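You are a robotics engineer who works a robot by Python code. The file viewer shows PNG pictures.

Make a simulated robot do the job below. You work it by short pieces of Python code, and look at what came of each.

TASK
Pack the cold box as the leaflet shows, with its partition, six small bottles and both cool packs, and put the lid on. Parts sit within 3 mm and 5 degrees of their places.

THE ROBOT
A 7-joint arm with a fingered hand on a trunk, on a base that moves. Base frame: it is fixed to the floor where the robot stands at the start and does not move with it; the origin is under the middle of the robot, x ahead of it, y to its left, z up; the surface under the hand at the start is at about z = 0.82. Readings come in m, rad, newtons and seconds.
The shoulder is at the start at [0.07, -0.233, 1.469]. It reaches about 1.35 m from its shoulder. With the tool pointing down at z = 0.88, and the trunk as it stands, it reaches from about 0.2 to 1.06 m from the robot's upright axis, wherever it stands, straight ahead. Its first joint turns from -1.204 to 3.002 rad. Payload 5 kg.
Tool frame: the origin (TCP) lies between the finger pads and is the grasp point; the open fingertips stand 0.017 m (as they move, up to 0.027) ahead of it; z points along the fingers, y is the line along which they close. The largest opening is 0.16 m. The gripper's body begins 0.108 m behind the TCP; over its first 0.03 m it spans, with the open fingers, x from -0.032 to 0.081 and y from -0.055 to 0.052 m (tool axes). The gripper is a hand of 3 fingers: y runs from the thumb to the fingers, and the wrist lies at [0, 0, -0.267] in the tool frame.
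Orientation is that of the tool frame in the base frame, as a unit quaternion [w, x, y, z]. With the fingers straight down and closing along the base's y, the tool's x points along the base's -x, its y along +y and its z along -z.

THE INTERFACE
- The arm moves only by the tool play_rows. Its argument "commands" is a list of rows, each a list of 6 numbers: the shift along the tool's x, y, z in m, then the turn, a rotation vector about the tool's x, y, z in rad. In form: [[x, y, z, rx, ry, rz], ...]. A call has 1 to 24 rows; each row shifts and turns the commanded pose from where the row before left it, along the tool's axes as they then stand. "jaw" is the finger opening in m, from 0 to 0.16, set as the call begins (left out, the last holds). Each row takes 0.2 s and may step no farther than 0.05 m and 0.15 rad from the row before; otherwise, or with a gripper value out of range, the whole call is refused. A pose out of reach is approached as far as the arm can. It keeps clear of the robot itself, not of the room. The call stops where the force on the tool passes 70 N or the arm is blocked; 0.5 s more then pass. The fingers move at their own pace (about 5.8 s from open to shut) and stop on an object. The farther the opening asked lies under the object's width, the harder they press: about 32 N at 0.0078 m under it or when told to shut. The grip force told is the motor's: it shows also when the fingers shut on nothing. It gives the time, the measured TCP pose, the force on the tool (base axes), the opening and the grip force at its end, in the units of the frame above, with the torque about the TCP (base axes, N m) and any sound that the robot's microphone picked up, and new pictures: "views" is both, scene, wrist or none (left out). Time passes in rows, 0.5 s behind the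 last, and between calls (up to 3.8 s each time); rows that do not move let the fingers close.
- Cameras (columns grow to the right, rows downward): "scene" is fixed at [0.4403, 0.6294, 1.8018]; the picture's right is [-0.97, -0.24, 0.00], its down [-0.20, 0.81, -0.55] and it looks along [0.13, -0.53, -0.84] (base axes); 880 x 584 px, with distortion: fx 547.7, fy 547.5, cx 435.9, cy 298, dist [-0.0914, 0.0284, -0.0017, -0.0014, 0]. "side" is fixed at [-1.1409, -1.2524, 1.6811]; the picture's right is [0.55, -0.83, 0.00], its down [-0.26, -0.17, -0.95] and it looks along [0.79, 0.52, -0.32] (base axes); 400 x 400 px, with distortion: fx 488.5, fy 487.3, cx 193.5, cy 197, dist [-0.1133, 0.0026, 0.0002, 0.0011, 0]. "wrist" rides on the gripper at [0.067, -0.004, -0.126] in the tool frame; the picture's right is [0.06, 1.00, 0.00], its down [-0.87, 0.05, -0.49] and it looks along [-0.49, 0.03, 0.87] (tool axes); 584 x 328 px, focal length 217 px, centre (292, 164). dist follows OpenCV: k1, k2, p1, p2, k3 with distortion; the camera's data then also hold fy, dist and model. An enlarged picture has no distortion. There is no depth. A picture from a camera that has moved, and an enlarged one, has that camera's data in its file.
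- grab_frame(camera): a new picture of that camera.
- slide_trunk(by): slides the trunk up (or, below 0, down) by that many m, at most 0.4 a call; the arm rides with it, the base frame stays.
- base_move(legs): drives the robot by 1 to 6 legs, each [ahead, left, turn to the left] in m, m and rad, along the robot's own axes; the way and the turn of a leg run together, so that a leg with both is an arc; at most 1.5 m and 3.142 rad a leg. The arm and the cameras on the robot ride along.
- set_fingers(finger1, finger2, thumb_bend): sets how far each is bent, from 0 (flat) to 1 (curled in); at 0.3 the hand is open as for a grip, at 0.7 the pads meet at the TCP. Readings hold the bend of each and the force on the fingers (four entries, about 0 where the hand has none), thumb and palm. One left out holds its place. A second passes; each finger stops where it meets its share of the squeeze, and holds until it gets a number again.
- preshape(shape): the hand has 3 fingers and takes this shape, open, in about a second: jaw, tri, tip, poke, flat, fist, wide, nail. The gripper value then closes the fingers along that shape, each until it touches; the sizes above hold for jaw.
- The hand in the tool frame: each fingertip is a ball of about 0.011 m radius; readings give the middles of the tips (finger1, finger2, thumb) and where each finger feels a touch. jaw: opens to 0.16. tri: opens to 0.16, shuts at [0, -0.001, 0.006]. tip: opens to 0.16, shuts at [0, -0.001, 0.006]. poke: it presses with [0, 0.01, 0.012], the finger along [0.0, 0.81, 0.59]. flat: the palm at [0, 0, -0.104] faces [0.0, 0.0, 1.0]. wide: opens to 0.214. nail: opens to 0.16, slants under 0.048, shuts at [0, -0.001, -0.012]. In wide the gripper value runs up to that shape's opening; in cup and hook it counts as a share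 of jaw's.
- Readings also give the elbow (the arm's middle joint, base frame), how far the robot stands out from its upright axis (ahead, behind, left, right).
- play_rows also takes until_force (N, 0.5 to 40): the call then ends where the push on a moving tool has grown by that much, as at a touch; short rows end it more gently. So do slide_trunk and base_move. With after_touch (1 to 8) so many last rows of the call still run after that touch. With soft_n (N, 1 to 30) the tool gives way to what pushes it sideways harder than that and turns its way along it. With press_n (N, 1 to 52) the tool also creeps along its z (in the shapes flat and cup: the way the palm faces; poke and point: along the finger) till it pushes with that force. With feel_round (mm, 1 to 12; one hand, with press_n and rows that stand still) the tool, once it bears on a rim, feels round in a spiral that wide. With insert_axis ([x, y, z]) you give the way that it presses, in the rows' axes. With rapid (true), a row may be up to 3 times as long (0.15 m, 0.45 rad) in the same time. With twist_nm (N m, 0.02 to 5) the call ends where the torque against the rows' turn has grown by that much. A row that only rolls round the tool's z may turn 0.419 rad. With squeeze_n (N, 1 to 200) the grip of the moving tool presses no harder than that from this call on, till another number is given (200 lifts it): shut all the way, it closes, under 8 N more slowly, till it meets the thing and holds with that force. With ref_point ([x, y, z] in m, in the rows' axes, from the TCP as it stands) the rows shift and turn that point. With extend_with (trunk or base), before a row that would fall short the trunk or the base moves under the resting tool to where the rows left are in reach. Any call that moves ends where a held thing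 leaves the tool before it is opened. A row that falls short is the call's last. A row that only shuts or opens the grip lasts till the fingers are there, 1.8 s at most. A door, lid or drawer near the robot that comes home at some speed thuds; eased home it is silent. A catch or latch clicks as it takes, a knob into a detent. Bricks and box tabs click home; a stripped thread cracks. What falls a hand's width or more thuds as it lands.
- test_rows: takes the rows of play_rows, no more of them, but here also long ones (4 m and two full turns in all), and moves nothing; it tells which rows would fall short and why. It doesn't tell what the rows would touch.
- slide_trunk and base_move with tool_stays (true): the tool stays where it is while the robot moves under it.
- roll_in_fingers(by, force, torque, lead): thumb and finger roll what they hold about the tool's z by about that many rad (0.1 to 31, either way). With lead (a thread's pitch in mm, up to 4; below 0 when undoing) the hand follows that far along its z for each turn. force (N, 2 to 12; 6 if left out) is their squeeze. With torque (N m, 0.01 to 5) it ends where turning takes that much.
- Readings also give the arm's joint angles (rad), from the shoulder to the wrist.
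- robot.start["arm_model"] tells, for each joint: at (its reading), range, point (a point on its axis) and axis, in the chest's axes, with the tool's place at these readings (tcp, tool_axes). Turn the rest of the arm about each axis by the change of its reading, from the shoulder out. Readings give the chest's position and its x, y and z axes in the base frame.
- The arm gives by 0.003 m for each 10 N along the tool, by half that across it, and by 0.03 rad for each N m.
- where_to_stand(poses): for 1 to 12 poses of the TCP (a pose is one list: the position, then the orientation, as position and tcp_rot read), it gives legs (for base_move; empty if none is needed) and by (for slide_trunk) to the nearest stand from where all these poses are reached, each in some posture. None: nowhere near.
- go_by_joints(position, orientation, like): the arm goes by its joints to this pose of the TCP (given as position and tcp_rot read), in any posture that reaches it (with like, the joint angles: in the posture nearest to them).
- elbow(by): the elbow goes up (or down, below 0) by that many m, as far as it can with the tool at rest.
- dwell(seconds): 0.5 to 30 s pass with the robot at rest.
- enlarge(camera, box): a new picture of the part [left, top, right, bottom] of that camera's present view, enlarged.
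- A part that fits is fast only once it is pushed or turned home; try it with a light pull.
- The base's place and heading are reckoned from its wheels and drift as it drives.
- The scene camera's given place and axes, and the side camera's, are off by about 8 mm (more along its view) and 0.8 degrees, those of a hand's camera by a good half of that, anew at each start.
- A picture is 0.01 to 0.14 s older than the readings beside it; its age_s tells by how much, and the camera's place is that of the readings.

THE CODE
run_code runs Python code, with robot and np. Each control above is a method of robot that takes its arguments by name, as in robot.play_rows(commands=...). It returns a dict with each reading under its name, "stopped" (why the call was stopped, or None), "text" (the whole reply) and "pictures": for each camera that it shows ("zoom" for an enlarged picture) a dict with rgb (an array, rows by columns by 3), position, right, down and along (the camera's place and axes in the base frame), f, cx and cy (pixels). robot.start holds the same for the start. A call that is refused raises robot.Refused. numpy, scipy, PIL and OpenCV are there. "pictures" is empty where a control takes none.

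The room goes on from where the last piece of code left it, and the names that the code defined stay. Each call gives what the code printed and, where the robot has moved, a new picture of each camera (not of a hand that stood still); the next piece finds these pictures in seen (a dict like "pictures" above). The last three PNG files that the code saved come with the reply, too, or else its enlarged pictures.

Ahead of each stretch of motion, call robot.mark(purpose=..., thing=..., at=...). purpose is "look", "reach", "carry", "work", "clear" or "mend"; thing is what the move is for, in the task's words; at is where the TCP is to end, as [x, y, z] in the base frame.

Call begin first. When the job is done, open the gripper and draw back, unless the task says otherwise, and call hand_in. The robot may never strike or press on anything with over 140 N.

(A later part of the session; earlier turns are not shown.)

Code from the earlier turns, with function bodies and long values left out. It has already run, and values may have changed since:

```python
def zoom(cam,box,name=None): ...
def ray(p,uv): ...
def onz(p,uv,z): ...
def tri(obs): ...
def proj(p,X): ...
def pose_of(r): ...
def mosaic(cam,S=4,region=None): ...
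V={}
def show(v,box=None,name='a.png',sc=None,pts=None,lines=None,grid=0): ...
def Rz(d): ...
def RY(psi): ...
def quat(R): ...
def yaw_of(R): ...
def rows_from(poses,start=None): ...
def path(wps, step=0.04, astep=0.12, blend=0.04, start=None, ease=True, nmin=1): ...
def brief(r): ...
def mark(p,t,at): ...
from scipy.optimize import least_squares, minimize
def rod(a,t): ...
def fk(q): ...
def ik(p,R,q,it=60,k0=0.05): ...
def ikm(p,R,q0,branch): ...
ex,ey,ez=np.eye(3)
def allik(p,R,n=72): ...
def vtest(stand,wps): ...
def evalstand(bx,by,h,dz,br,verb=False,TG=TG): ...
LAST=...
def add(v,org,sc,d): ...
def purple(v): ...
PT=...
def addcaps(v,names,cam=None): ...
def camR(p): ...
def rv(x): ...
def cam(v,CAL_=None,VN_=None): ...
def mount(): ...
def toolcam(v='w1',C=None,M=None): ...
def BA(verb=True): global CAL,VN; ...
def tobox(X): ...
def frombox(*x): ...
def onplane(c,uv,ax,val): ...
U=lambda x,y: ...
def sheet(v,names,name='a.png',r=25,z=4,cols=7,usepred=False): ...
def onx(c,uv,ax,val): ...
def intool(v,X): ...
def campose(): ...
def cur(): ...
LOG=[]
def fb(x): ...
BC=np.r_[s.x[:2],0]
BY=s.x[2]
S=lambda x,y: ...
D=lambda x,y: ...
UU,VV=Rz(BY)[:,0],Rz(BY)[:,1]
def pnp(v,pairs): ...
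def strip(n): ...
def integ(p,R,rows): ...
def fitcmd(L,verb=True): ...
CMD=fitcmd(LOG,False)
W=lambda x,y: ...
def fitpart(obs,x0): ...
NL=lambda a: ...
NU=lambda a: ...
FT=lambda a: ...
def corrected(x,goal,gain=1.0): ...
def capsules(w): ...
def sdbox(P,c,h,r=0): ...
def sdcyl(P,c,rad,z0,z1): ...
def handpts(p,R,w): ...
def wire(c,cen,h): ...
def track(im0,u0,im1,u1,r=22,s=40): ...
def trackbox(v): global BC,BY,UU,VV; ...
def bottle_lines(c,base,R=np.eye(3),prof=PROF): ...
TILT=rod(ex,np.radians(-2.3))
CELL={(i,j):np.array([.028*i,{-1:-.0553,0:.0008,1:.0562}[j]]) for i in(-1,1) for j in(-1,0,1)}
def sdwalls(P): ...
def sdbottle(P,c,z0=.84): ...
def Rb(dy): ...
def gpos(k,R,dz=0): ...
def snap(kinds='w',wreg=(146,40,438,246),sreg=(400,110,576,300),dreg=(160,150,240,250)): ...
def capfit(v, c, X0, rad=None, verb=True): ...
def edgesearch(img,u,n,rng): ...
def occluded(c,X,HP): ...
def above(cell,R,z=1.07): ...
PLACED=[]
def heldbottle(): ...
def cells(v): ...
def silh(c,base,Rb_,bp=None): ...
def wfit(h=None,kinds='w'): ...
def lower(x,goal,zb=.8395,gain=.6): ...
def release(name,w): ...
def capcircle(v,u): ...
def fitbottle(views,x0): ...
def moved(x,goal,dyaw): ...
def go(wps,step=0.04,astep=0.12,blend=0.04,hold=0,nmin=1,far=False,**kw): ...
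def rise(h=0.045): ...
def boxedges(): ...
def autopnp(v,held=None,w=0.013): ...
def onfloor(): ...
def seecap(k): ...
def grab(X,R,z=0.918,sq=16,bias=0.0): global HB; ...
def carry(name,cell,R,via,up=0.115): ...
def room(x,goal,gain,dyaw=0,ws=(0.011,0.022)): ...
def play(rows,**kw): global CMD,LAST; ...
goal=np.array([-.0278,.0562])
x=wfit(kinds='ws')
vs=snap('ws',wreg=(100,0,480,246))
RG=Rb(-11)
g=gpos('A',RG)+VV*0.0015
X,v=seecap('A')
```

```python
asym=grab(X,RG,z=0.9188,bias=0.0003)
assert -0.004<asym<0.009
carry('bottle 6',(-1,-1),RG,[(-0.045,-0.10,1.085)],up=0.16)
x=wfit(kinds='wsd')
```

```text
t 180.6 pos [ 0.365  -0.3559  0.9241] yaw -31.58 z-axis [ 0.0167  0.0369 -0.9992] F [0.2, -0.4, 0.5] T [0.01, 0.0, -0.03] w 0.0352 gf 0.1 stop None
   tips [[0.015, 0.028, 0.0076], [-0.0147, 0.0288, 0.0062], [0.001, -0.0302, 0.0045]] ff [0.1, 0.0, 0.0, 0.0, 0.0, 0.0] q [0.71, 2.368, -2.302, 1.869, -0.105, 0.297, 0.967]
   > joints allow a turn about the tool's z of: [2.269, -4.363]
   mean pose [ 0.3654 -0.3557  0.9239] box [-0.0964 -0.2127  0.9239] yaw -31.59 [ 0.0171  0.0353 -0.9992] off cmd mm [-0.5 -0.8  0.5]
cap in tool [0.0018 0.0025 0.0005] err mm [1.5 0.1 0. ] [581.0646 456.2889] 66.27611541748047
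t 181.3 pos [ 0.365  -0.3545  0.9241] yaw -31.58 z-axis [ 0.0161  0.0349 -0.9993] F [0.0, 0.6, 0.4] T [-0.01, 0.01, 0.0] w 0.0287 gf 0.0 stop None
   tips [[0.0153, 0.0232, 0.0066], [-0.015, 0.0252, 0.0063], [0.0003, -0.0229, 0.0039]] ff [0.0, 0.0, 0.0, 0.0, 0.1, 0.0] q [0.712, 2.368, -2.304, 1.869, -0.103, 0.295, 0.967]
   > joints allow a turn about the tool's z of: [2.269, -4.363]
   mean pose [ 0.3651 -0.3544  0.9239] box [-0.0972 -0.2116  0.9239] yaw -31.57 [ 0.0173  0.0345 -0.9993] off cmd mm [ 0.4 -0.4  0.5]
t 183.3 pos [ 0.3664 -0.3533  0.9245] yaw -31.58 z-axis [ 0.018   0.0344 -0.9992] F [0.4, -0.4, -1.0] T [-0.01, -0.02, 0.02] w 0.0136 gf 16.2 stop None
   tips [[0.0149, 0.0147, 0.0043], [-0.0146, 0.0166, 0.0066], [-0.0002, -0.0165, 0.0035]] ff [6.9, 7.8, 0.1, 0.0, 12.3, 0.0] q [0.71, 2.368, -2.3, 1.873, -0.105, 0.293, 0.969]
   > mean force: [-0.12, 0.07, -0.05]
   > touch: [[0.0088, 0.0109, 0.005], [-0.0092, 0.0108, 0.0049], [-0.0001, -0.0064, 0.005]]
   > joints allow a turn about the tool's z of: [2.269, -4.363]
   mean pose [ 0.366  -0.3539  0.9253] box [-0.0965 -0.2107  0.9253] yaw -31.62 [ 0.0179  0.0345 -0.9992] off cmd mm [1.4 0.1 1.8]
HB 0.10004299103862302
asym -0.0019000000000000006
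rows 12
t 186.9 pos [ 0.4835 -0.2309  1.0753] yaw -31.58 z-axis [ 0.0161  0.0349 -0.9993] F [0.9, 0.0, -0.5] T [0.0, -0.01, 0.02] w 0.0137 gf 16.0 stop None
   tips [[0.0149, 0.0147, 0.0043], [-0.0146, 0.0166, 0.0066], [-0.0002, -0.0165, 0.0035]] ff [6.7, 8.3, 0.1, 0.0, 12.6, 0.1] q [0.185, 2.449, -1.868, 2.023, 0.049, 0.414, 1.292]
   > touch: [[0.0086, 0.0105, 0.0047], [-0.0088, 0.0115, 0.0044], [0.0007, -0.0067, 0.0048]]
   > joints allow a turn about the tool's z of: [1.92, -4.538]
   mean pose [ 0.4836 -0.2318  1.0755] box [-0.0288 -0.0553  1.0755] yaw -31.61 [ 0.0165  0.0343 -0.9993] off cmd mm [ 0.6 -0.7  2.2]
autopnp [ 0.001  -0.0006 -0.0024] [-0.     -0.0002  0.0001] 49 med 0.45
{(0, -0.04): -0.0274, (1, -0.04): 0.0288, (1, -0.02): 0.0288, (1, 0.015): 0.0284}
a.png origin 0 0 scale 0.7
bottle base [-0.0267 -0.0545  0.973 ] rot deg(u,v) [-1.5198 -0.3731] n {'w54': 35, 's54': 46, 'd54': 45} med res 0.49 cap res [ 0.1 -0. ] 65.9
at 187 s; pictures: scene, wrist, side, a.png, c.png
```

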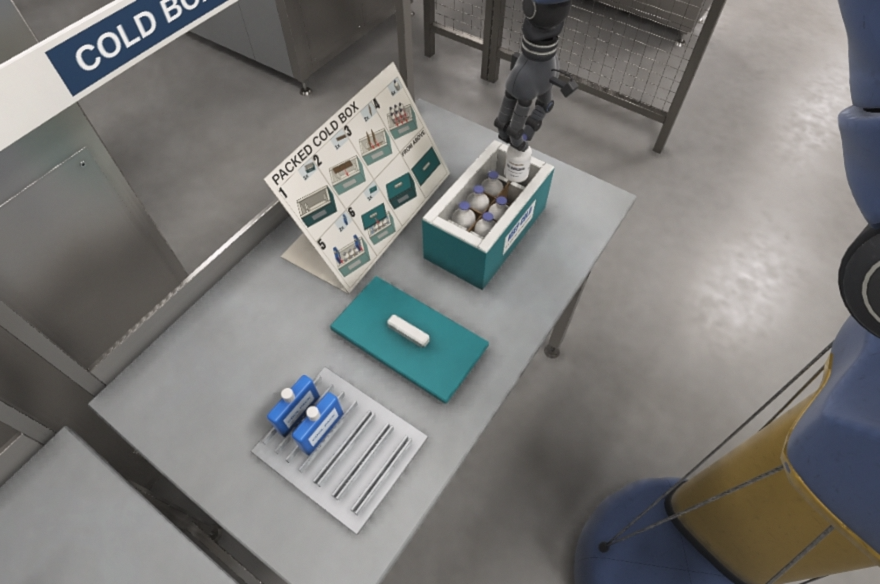

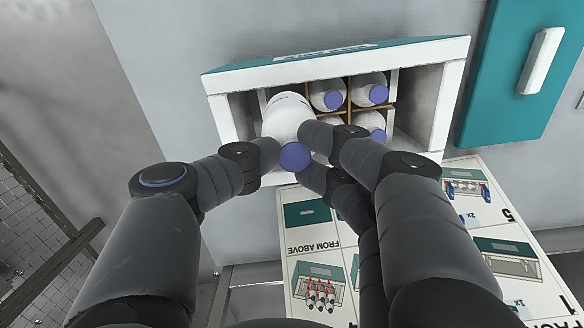

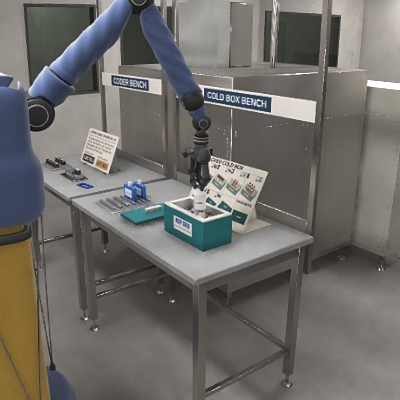

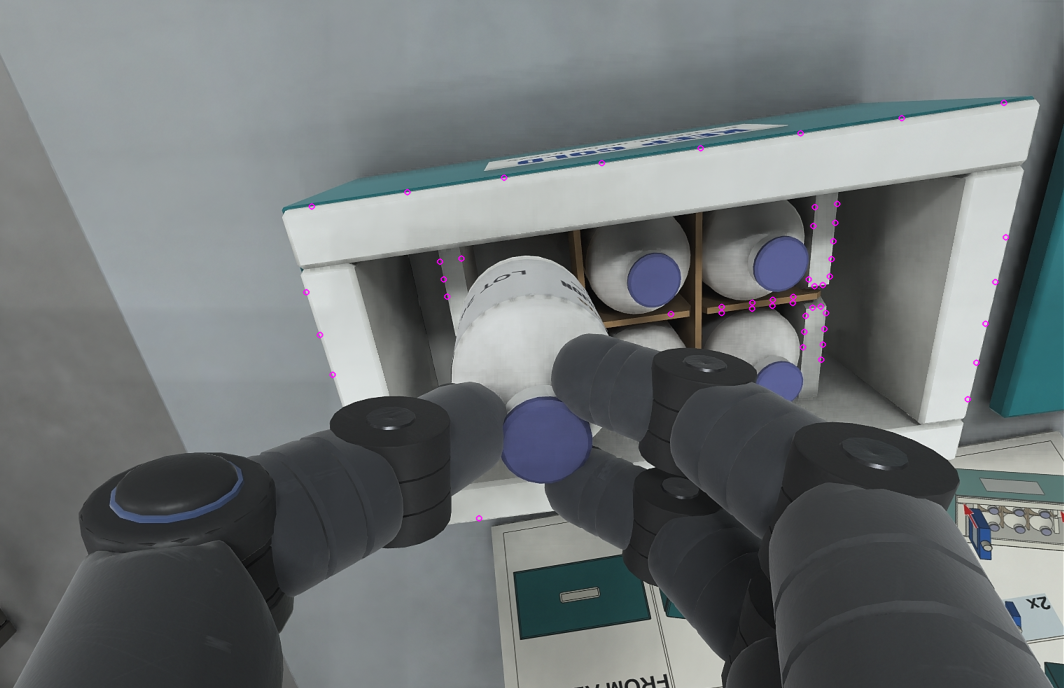

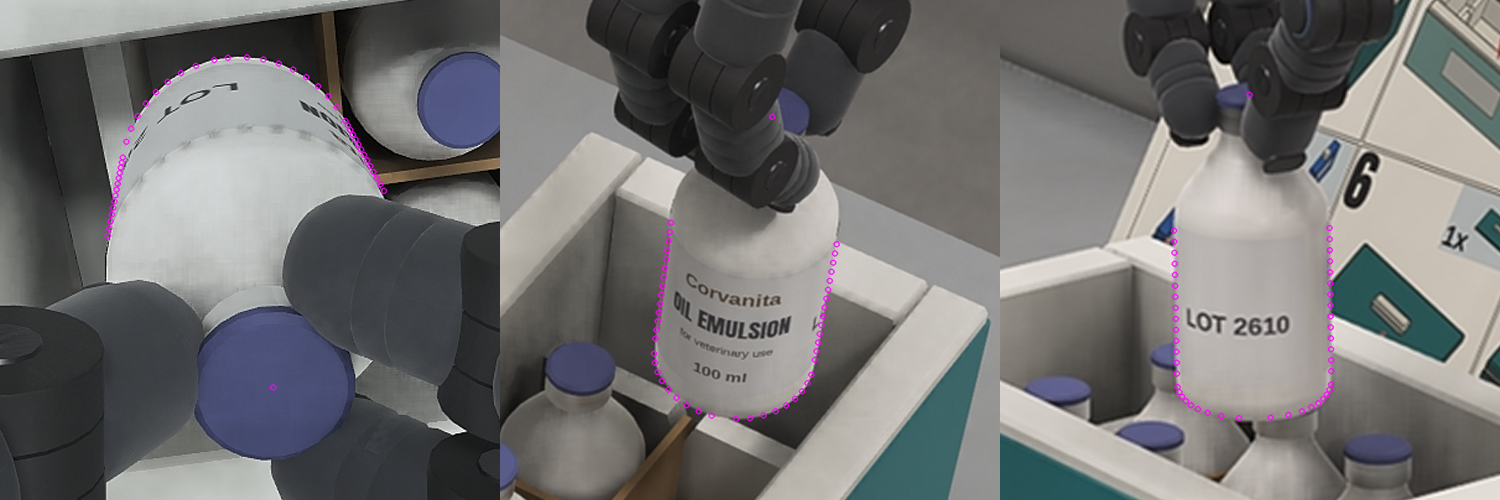

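```python
goal=np.array([-.0276,-.0554]);print(room(x,goal,.9))
r=go([corrected(x,(-.027,goal[1],.958),.9),corrected(x,(-.0272,goal[1],.917),.9)],step=0.011,blend=0.004)
x=wfit(kinds='ws');assert np.abs(x[:2]-goal).max()<0.003
r=lower(x,goal,zb=.8385,gain=0)
assert onfloor()
release('bottle 6',0.023);PLACED.append((-1,-1))
vs=snap('ws',wreg=(100,0,480,246));show(vs[0],sc=.7);trackbox(vs[1]);show(vs[1],name='b.png')
```

```text
[3.5 4.  4.6 0.4]
t 188.5 pos [ 0.4842 -0.234   1.0198] yaw -31.60 z-axis [ 0.0207  0.0585 -0.9981] F [-0.6, -0.3, -1.0] T [-0.01, 0.02, 0.0] w 0.0137 gf 16.0 stop None
   tips [[0.0149, 0.0147, 0.0043], [-0.0146, 0.0166, 0.0066], [-0.0002, -0.0165, 0.0035]] ff [6.7, 8.4, 0.1, 0.1, 12.6, 0.0] q [0.229, 2.356, -1.913, 1.991, 0.077, 0.363, 1.285]
   > touch: [[0.0088, 0.0096, 0.005], [-0.0091, 0.0113, 0.0058], [-0.0002, -0.0066, 0.0043]]
   > joints allow a turn about the tool's z of: [1.92, -4.538]
   mean pose [ 0.484  -0.234   1.0198] box [-0.0277 -0.0573  1.0198] yaw -31.58 [ 0.0199  0.058  -0.9981] off cmd mm [1.5 0.5 1.4]
autopnp [ 0.0014 -0.0027 -0.0018] [-0.     -0.0001 -0.0002] 35 med 0.29
{(0, 0.04): -0.0274, (1, -0.04): 0.0288, (1, -0.02): 0.0286}
a.png origin 0 0 scale 0.7
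bottle base [-0.0264 -0.0556  0.9176] rot deg(u,v) [-0.0161  0.2736] n {'w55': 23, 's55': 27} med res 0.37 cap res [ 0.4 -0. ] 67.6
t 192.5 pos [ 0.4819 -0.2349  0.943 ] yaw -31.60 z-axis [ 0.0196  0.0547 -0.9983] F [-0.2, 0.0, -0.5] T [-0.01, -0.03, 0.01] w 0.0135 gf 16.1 stop stopped in row 15: the force on the tool changed by as much as was asked; the commanded pose now lies on the row's line, as far along as the tool got
   tips [[0.0149, 0.0147, 0.0043], [-0.0146, 0.0163, 0.0049], [-0.0002, -0.0165, 0.0035]] ff [7.2, 9.0, 0.1, 0.0, 13.1, 0.0] q [0.283, 2.231, -1.962, 1.95, 0.087, 0.272, 1.286]
   > touch: [[0.0085, 0.0104, 0.0052], [-0.0089, 0.0108, 0.0047], [0.0, -0.0072, 0.0038]]
   > joints allow a turn about the tool's z of: [1.92, -4.538]
   > stopped in row 15: the force on the tool changed by as much as was asked; the commanded pose now lies on the row's line, as far along as the tool got
   mean pose [ 0.4826 -0.2343  0.9434] box [-0.0289 -0.0581  0.9434] yaw -31.58 [ 0.0201  0.0553 -0.9983] off cmd mm [ 0.1 -0.7  3.5]
base z by readings 0.8382
t 193.8 pos [ 0.4824 -0.2347  0.9426] yaw -31.60 z-axis [ 0.0196  0.0547 -0.9983] F [0.2, -0.7, -0.3] T [0.01, 0.0, -0.02] w 0.0232 gf 0.1 stop None
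   tips [[0.0147, 0.0198, 0.0059], [-0.0151, 0.021, 0.0058], [-0.0006, -0.022, 0.004]] ff [0.0, 0.0, 0.1, 0.0, 0.1, 0.0] q [0.283, 2.229, -1.96, 1.95, 0.087, 0.272, 1.286]
   > mean force: [0.03, 0.11, 0.33]
   > joints allow a turn about the tool's z of: [1.92, -4.538]
   mean pose [ 0.483  -0.2341  0.943 ] box [-0.0285 -0.0578  0.943 ] yaw -31.58 [ 0.0202  0.0553 -0.9983] off cmd mm [ 0.6 -0.5 -0.4]
a.png origin 0 0 scale 0.7
box [  0.5299  -0.1899 -20.4039] moved [ 1.3 -0.8] 0.24 ['bFL', 'bFR', 'bBL', 'kTL', 'kTR', 'kBL', 'kBR'] 0.3
b.png origin 0 0 scale 1.0526315789473684
at 194 s; pictures: scene, wrist, side, c.png, a.png, b.png
```

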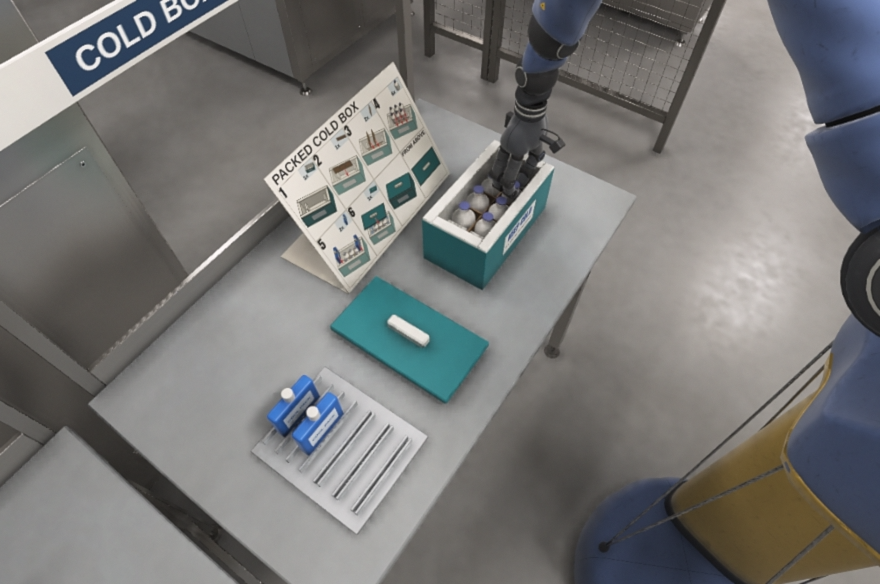

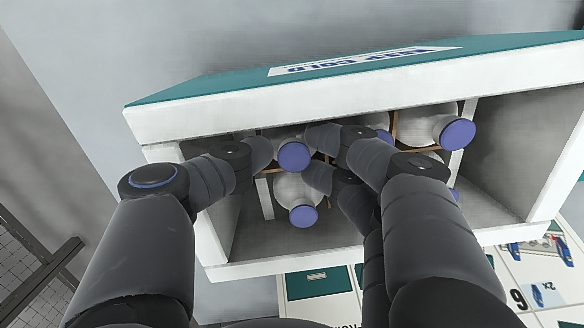

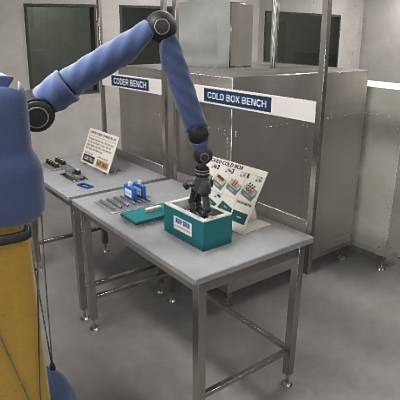

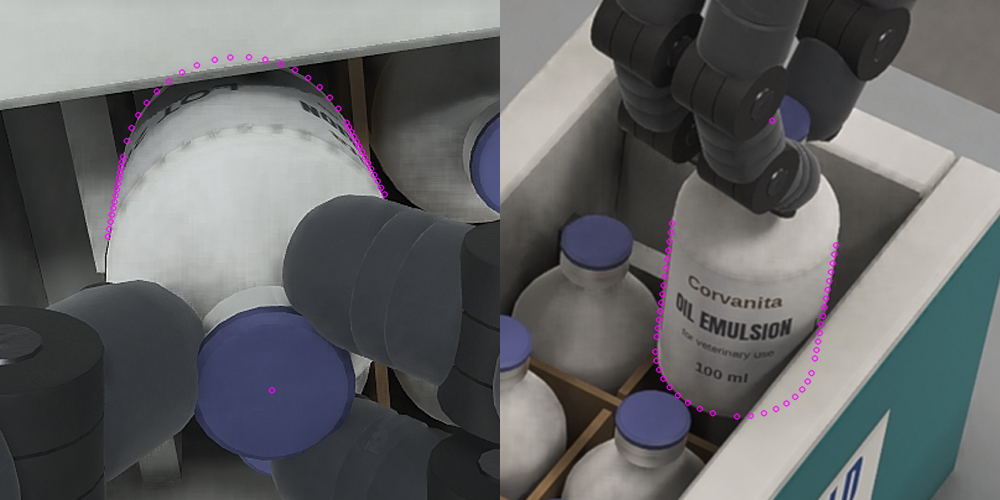

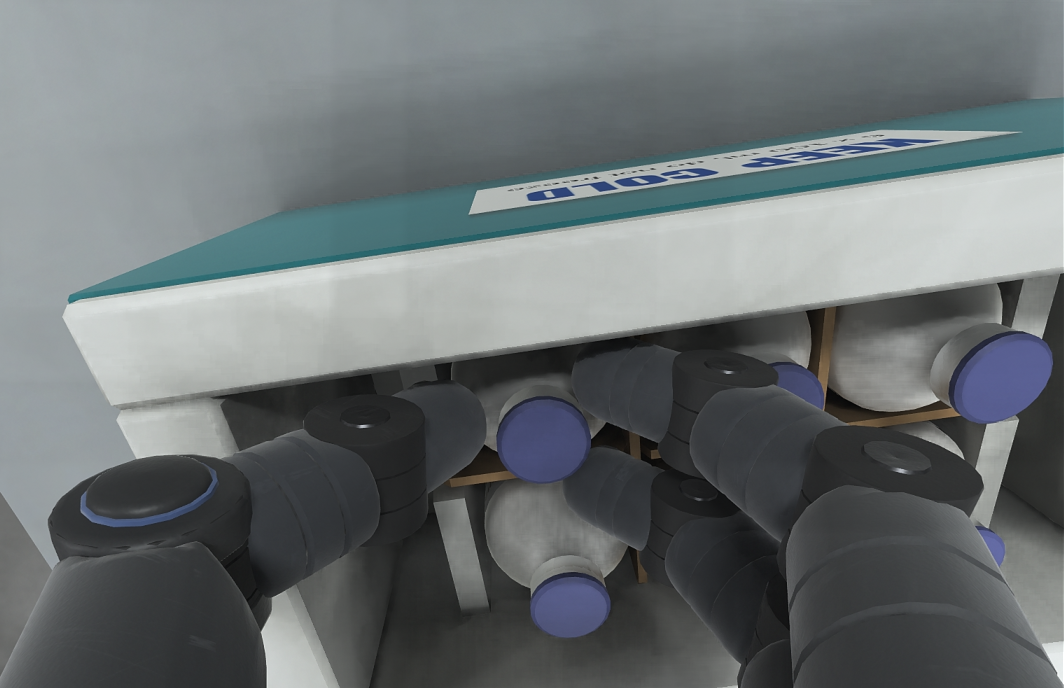

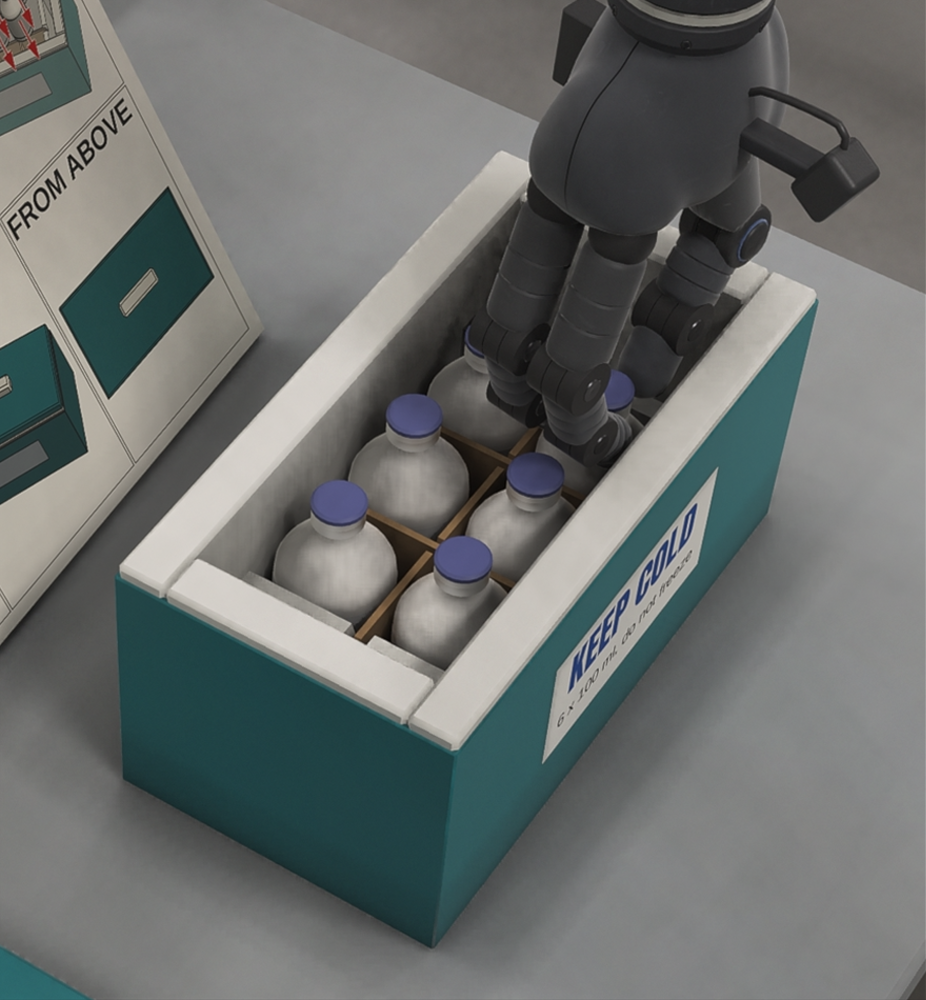

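```python
c=cam('w44');print('pocket -v',[onplane(c,np.array(uv)/.7,2,z) for uv,z in [((399,277),.84),((420,70),.84),((354,338),.952),((381,35),.952)]])
c=cam('w26');print('pocket -v',[onplane(c,np.array(uv)/.9,2,z) for uv,z in [((386,312),.84),((405,30),.84),((275,370),.952),((276,20),.952)]])
c=cam('w49');print('pocket +v',[onplane(c,np.array(uv)/.7,2,z) for uv,z in [((632,330),.84),((672,225),.952),((674,340),.952)]])
def capsules3(ty,f1,f2):
    A_=capsules((-ty-.011)/.0116*.0214);B_=capsules((f1-.010)/.0112*.0214);C_=capsules((f2-.010)/.0112*.0214);n=len(A_)//3
    return np.r_[A_[:n],B_[n:2*n],C_[2*n:]]
for xc in (-.004,-.006,-.008):
  ty=-np.sqrt(.0195**2-xc**2);f2=np.sqrt(.0185**2-(.015+xc)**2)
  for pitch in (0,6):
    for dy in (8,12,16,20,24):
        R=RY(BY+90+dy)@rod(ey,np.radians(-pitch))@TILT;p=frombox(0,.106,.9415)-R@np.array([xc,0,.0053]);o=[]
        for C in (capsules3(ty,.002,f2),capsules(.024)):
            P=(p+C[:,:3]@R.T-BC)@Rz(BY);o+=[(sdwalls(P)-C[:,3]).min(),min((sdbottle(P,CELL[k])-C[:,3]).min() for k in CELL)]
        print(xc,pitch,dy,(np.array(o)*1000).round(1),end=' | ')
    print((R[:,2]@VV).round(2))
```

```text
pocket -v [array([ 0.054 , -0.1187,  0.84  ]), array([-0.0479, -0.1209,  0.84  ]), array([ 0.0532, -0.1197,  0.952 ]), array([-0.0517, -0.1201,  0.952 ])]
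pocket -v [array([ 0.0536, -0.1192,  0.84  ]), array([-0.0507, -0.1194,  0.84  ]), array([ 0.0518, -0.12  ,  0.952 ]), array([-0.0397, -0.1202,  0.952 ])]
pocket +v [array([0.0277, 0.1198, 0.84  ]), array([-0.0494,  0.1203,  0.952 ]), array([-0.0028,  0.12  ,  0.952 ])]
-0.004 0 8 [-3.8  6.9 -2.8  5.2] | -0.004 0 12 [-2.7  6.2 -1.1  3.6] | -0.004 0 16 [-2.4  6.1 -2.7  2.2] | -0.004 0 20 [-3.5  6.6 -4.6  1.1] | -0.004 0 24 [-4.6  7.6 -5.3  0.4] | -0.02
-0.004 6 8 [-3.8  5.1 -2.7  4.1] | -0.004 6 12 [-2.6  4.4 -1.   1.5] | -0.004 6 16 [-1.4  4.3 -2.  -0.1] | -0.004 6 20 [-2.7  4.4 -3.8 -0.6] | -0.004 6 24 [-3.8  5.2 -4.3 -1.4] | 0.08
-0.006 0 8 [-1.7  5.5 -0.8  3.3] | -0.006 0 12 [-0.4  5.1  0.3  1.8] | -0.006 0 16 [-0.3  5.2 -1.7  0.6] | -0.006 0 20 [-2.8  6.  -3.1 -0.3] | -0.006 0 24 [-3.6  7.3 -4.6 -0.8] | -0.02
-0.006 6 8 [-1.6  3.3 -0.7  2.1] | -0.006 6 12 [-0.4  2.8  1.  -0. ] | -0.006 6 16 [ 0.7  3.1 -0.7 -1.1] | -0.006 6 20 [-1.8  3.9 -2.3 -2.1] | -0.006 6 24 [-2.8  4.8 -4.  -2.6] | 0.08
-0.008 0 8 [0.5 4.3 1.2 1.4] | -0.008 0 12 [1.7 4.3 0.8 0.1] | -0.008 0 16 [ 0.9  4.6  0.2 -0.9] | -0.008 0 20 [-0.7  5.5 -2.6 -1.6] | -0.008 0 24 [-2.8  7.1 -3.7 -1.8] | -0.02
-0.008 6 8 [0.5 1.5 1.3 0.1] | -0.008 6 12 [ 1.8  1.3  1.7 -1.4] | -0.008 6 16 [ 2.2  2.1  0.9 -2.7] | -0.008 6 20 [ 0.3  3.4 -1.6 -3.5] | -0.008 6 24 [-2.2  4.6 -3.  -3.8] | 0.08
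at 194 s; pictures: none, as the robot has not moved
```

```python
def packR(s,place=False):
    R=RY(BY+90+17*s)@rod(ey,np.radians(-3*s))@rod(ex,np.radians(-1.0))
    return R if place else Rz(69.1-(BY+90)-90)@R
def packG(s): return np.array([-.007*s,0,.0053])
for s in (-1,1):
    R=packR(s);print('tip heights',(R@[0,-.018,.0045])[2],(R@[-.015*s,.0165,.006])[2],(R@[.015*s,.002,.005])[2],yaw_of(R))
def seepack(X0,wreg=(146,40,438,246)):
    v,=snap('w',wreg=wreg);c=cam(v);img=V[v]['rgb'].astype(np.float32);x=np.r_[X0[:2],.00925]
    o=c['position']-X0;ph=np.arctan2(o[1],o[0]);M=[(ph+t,.9122) for t in np.linspace(-1.3,1.3,12)]+[(ph+np.pi+t,.9290) for t in np.linspace(-1.5,1.5,16)]+[(ph+t,z) for t in(-1.45,1.45) for z in(.916,.92,.924)]
    pt=lambda x,t,z,d=0:np.array([x[0]+(x[2]+d)*np.cos(t),x[1]+(x[2]+d)*np.sin(t),z])
    for rng in (14,8,4,3):
        E=[]
        for t,z in M:
            u=proj(c,pt(x,t,z));n=proj(c,pt(x,t,z,.001))-u;n/=np.linalg.norm(n);e=edgesearch(img,u,n,rng)
            if e is not None: E.append((t,z,n,e[0]))
        s=least_squares(lambda x:[(proj(c,pt(x,t,z))-u)@n for t,z,n,u in E],x,x_scale=1e-3,loss='soft_l1');x=s.x
    print('pack cap',x,'vs',((x[:2]-X0[:2])*1000).round(1),len(E),np.median(np.abs(s.fun)).round(2));show(v,sc=1.1,pts=[proj(c,pt(x,t,z)) for t,z in M]);return np.r_[x[:2],.9298]
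rise(0.05)
sd=-1;RG=packR(sd);g=np.r_[PT['pc1'][:2],.926]-RG@packG(sd);p,R=CMD
mark('reach','cool pack 1',g)
go([(frombox(-0.01,0.06,1.015),R),(frombox(0.03,0.35,1.02),RG),(g+[0,0,0.08],RG),(g+[0,0,0.028],RG)],step=0.036,blend=0.04,far=True,jaw=0.034)
X=seepack(PT['pc1'])
```

```text
tip heights -0.004806861267252188 -0.0049182552275992015 -0.005742569559799833 -37.95234125647836
tip heights -0.004806861267252188 -0.0049182552275992015 -0.005742569559799833 -3.847658743521652
t 195.0 pos [ 0.483  -0.2346  0.9922] yaw -31.60 z-axis [ 0.0196  0.0547 -0.9983] F [-0.6, -0.7, 1.0] T [-0.01, 0.0, -0.01] w 0.0233 gf 0.1 stop None
   tips [[0.0153, 0.022, 0.0057], [-0.0149, 0.0217, 0.0069], [-0.0001, -0.0224, 0.0032]] ff [0.0, 0.0, 0.0, 0.0, 0.2, 0.1] q [0.251, 2.314, -1.927, 1.981, 0.072, 0.328, 1.283]
   > joints allow a turn about the tool's z of: [1.92, -4.538]
   mean pose [ 0.4832 -0.2346  0.9925] box [-0.0282 -0.0582  0.9925] yaw -31.64 [ 0.0195  0.055  -0.9983] off cmd mm [ 0.7 -1.  -0.9]
rows 20
t 199.4 pos [0.7938 0.3264 0.9559] yaw -38.09 z-axis [-0.0368  0.0465 -0.9982] F [0.1, 0.4, 0.2] T [0.0, -0.03, 0.01] w 0.0338 gf 0.0 stop None
   tips [[0.0156, 0.0272, 0.0076], [-0.0149, 0.0286, 0.007], [0.0005, -0.0289, 0.0043]] ff [0.0, 0.0, 0.0, 0.0, 0.0, 0.0] q [-0.592, 2.117, -0.243, 1.682, -0.592, 0.394, 2.026]
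   > joints allow a turn about the tool's z of: [1.222, -5.411]
   mean pose [0.7935 0.3269 0.9549] box [0.067  0.5763 0.9549] yaw -38.09 [-0.0369  0.0468 -0.9982] off cmd mm [ 5.8 -0.4 -4.1]
pack cap [0.7832 0.3338 0.01  ] vs [1.2 2. ] 34 0.37
a.png origin 0 0 scale 1.1
at 199 s; pictures: scene, wrist, side, a.png
```

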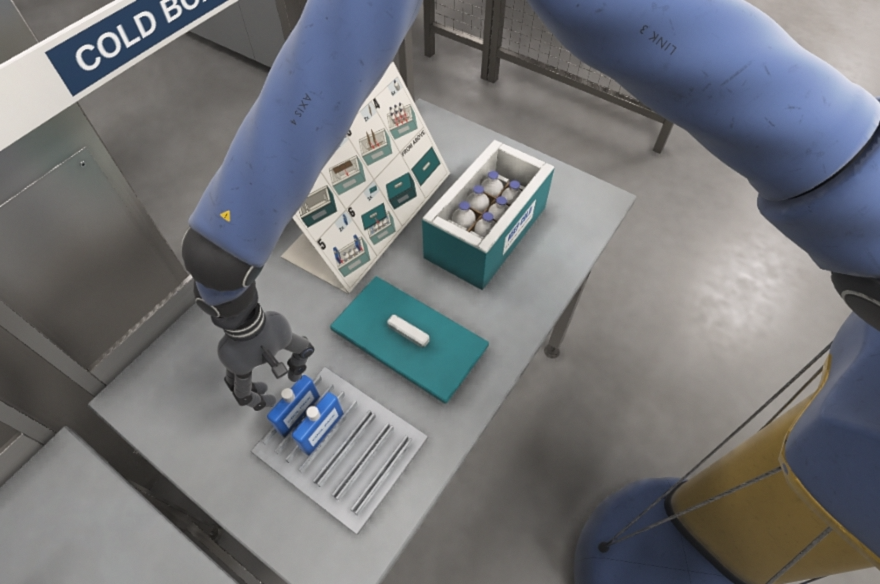

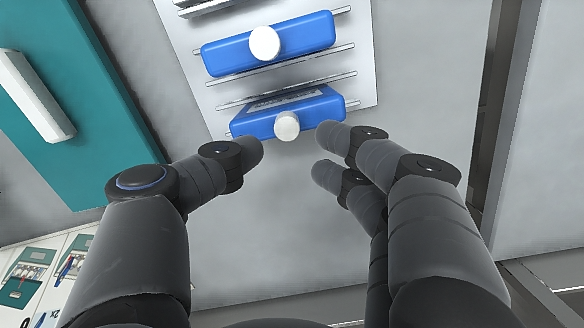

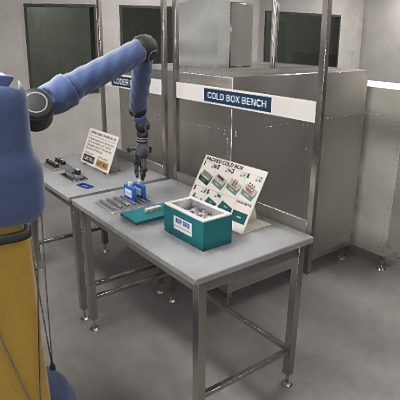

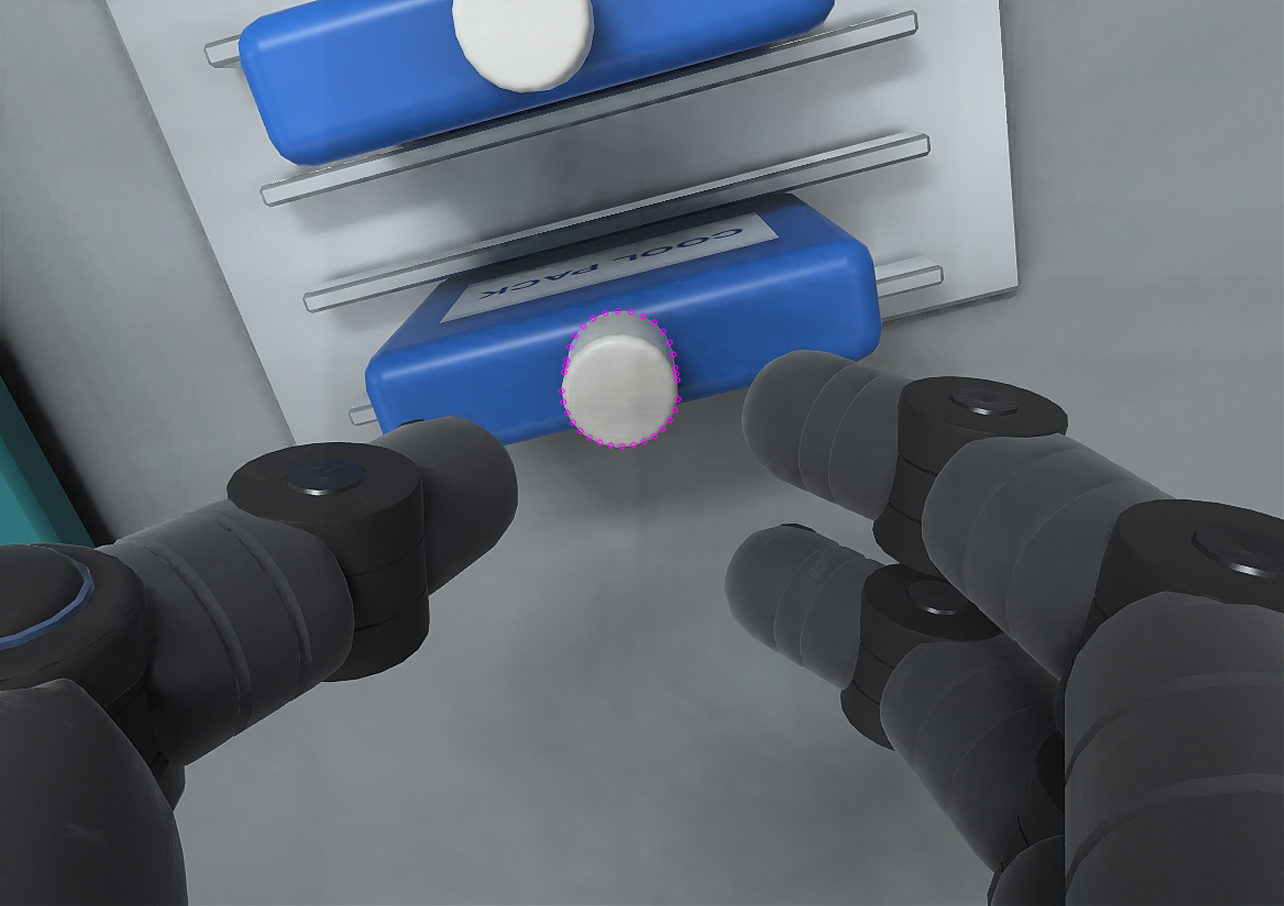

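```python
def toward(X,z,G,**kw):
    pc,Rc_=campose();p,Rm=cur();t=np.r_[X[:2],z]-Rm@G;t[:2]+=(p-pc)[:2];return go([(t,Rm)],**kw)
def captool(X):
    pc,Rc_=campose();print('cap axis at tip height, in tool',Rc_.T@(np.r_[X[:2],pc[2]-.0053]-pc))
r=toward(X,0.9295,packG(sd),step=0.01)
X=seepack(X);captool(X)
```

```text
t 201.2 pos [0.789 0.328 0.936] yaw -38.09 z-axis [-0.0362  0.0484 -0.9982] F [0.2, 0.1, 0.2] T [-0.04, 0.01, 0.03] w 0.0338 gf 0.1 stop None
   tips [[0.0156, 0.0272, 0.0076], [-0.0149, 0.0286, 0.007], [0.0005, -0.0289, 0.0043]] ff [0.0, 0.0, 0.1, 0.0, 0.1, 0.1] q [-0.632, 2.1, -0.218, 1.677, -0.583, 0.37, 2.026]
   > joints allow a turn about the tool's z of: [1.222, -5.411]
   mean pose [0.7896 0.3281 0.9351] box [0.0629 0.5761 0.9351] yaw -38.11 [-0.0351  0.0483 -0.9982] off cmd mm [ 3.2 -0.8 -1.3]
pack cap [0.7839 0.3332 0.0101] vs [ 0.6 -0.6] 34 0.48
a.png origin 0 0 scale 1.1
cap axis at tip height, in tool [ 0.0078 -0.0001  0.0057]
at 201 s; pictures: scene, wrist, side, a.png
```

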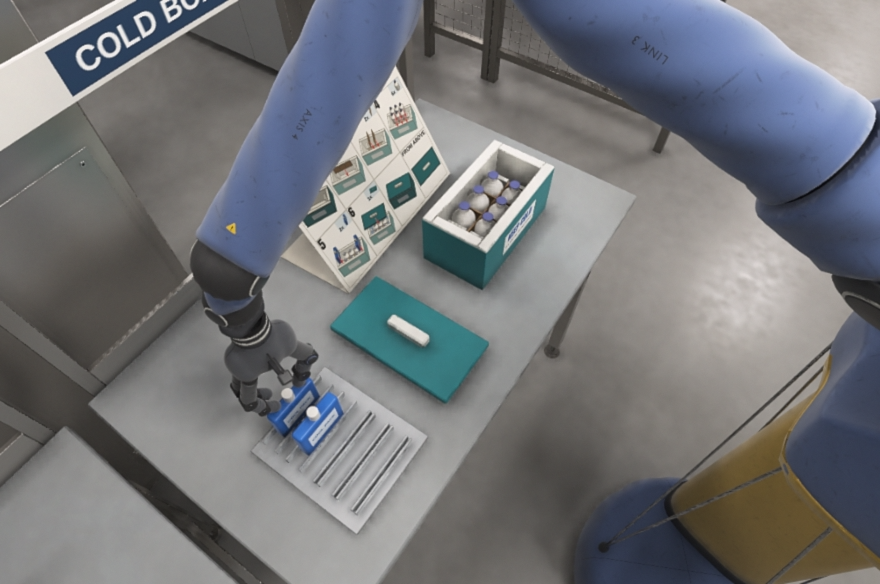

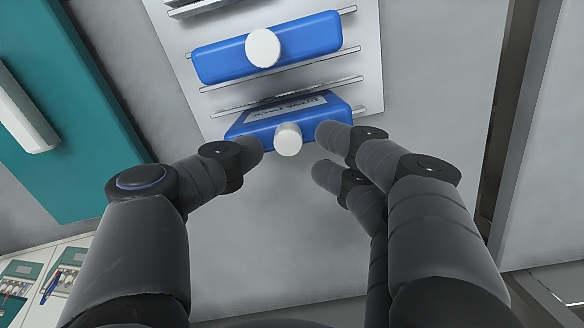

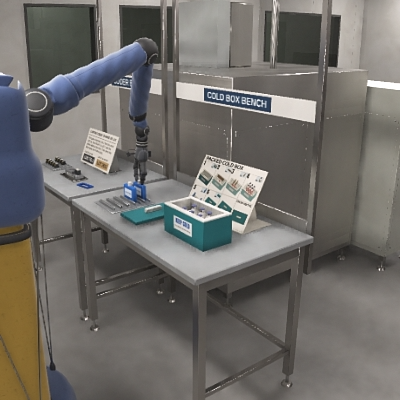

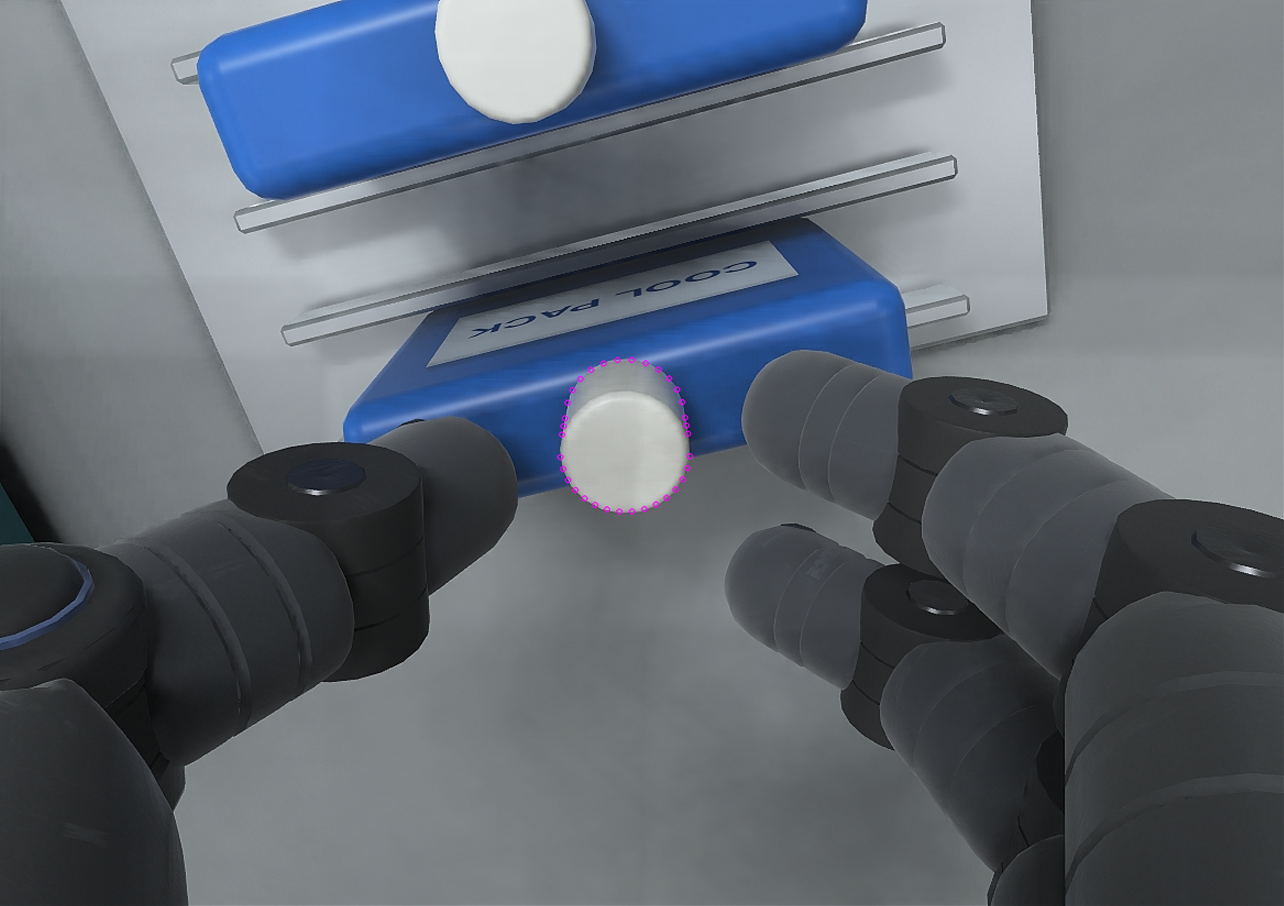

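```python
p,R=cur();d=R.T@np.array([0,0,-.009])+[.0008,0,0]
r=play([[*map(float,d/6),0,0,0]]*6,until_force=2.5,jaw=0.028)
X=seepack(X);captool(X)
v,=snap('d',dreg=(105,150,172,217));show(v,(100,100,300,300),name='b.png',sc=4.5)
```

```text
t 202.6 pos [0.7878 0.3276 0.932 ] yaw -38.09 z-axis [-0.0368  0.0465 -0.9982] F [-0.2, 0.5, 0.8] T [-0.03, -0.05, -0.01] w 0.0283 gf 0.0 stop stopped in row 5: the force on the tool changed by as much as was asked; the commanded pose now lies on the row's line, as far along as the tool got
   tips [[0.0152, 0.0249, 0.0057], [-0.015, 0.0242, 0.0064], [-0.0002, -0.0252, 0.0057]] ff [0.1, 0.0, 0.0, 0.0, 0.8, 0.1] q [-0.639, 2.105, -0.222, 1.679, -0.569, 0.37, 2.033]
   > touch: [-, -, [-0.0066, -0.0288, 0.0187]]
   > joints allow a turn about the tool's z of: [1.222, -5.411]
   > stopped in row 5: the force on the tool changed by as much as was asked; the commanded pose now lies on the row's line, as far along as the tool got
   mean pose [0.7881 0.3272 0.9318] box [0.0617 0.5747 0.9318] yaw -38.10 [-0.0362  0.0469 -0.9982] off cmd mm [ 2.2 -2.2  4.4]
pack cap [0.783  0.3319 0.0101] vs [-0.9 -1.3] 34 0.49
a.png origin 0 0 scale 1.1
cap axis at tip height, in tool [0.007  0.0006 0.0057]
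b.png origin 100 100 scale 4.5
at 203 s; pictures: scene, wrist, side, a.png, b.png
```

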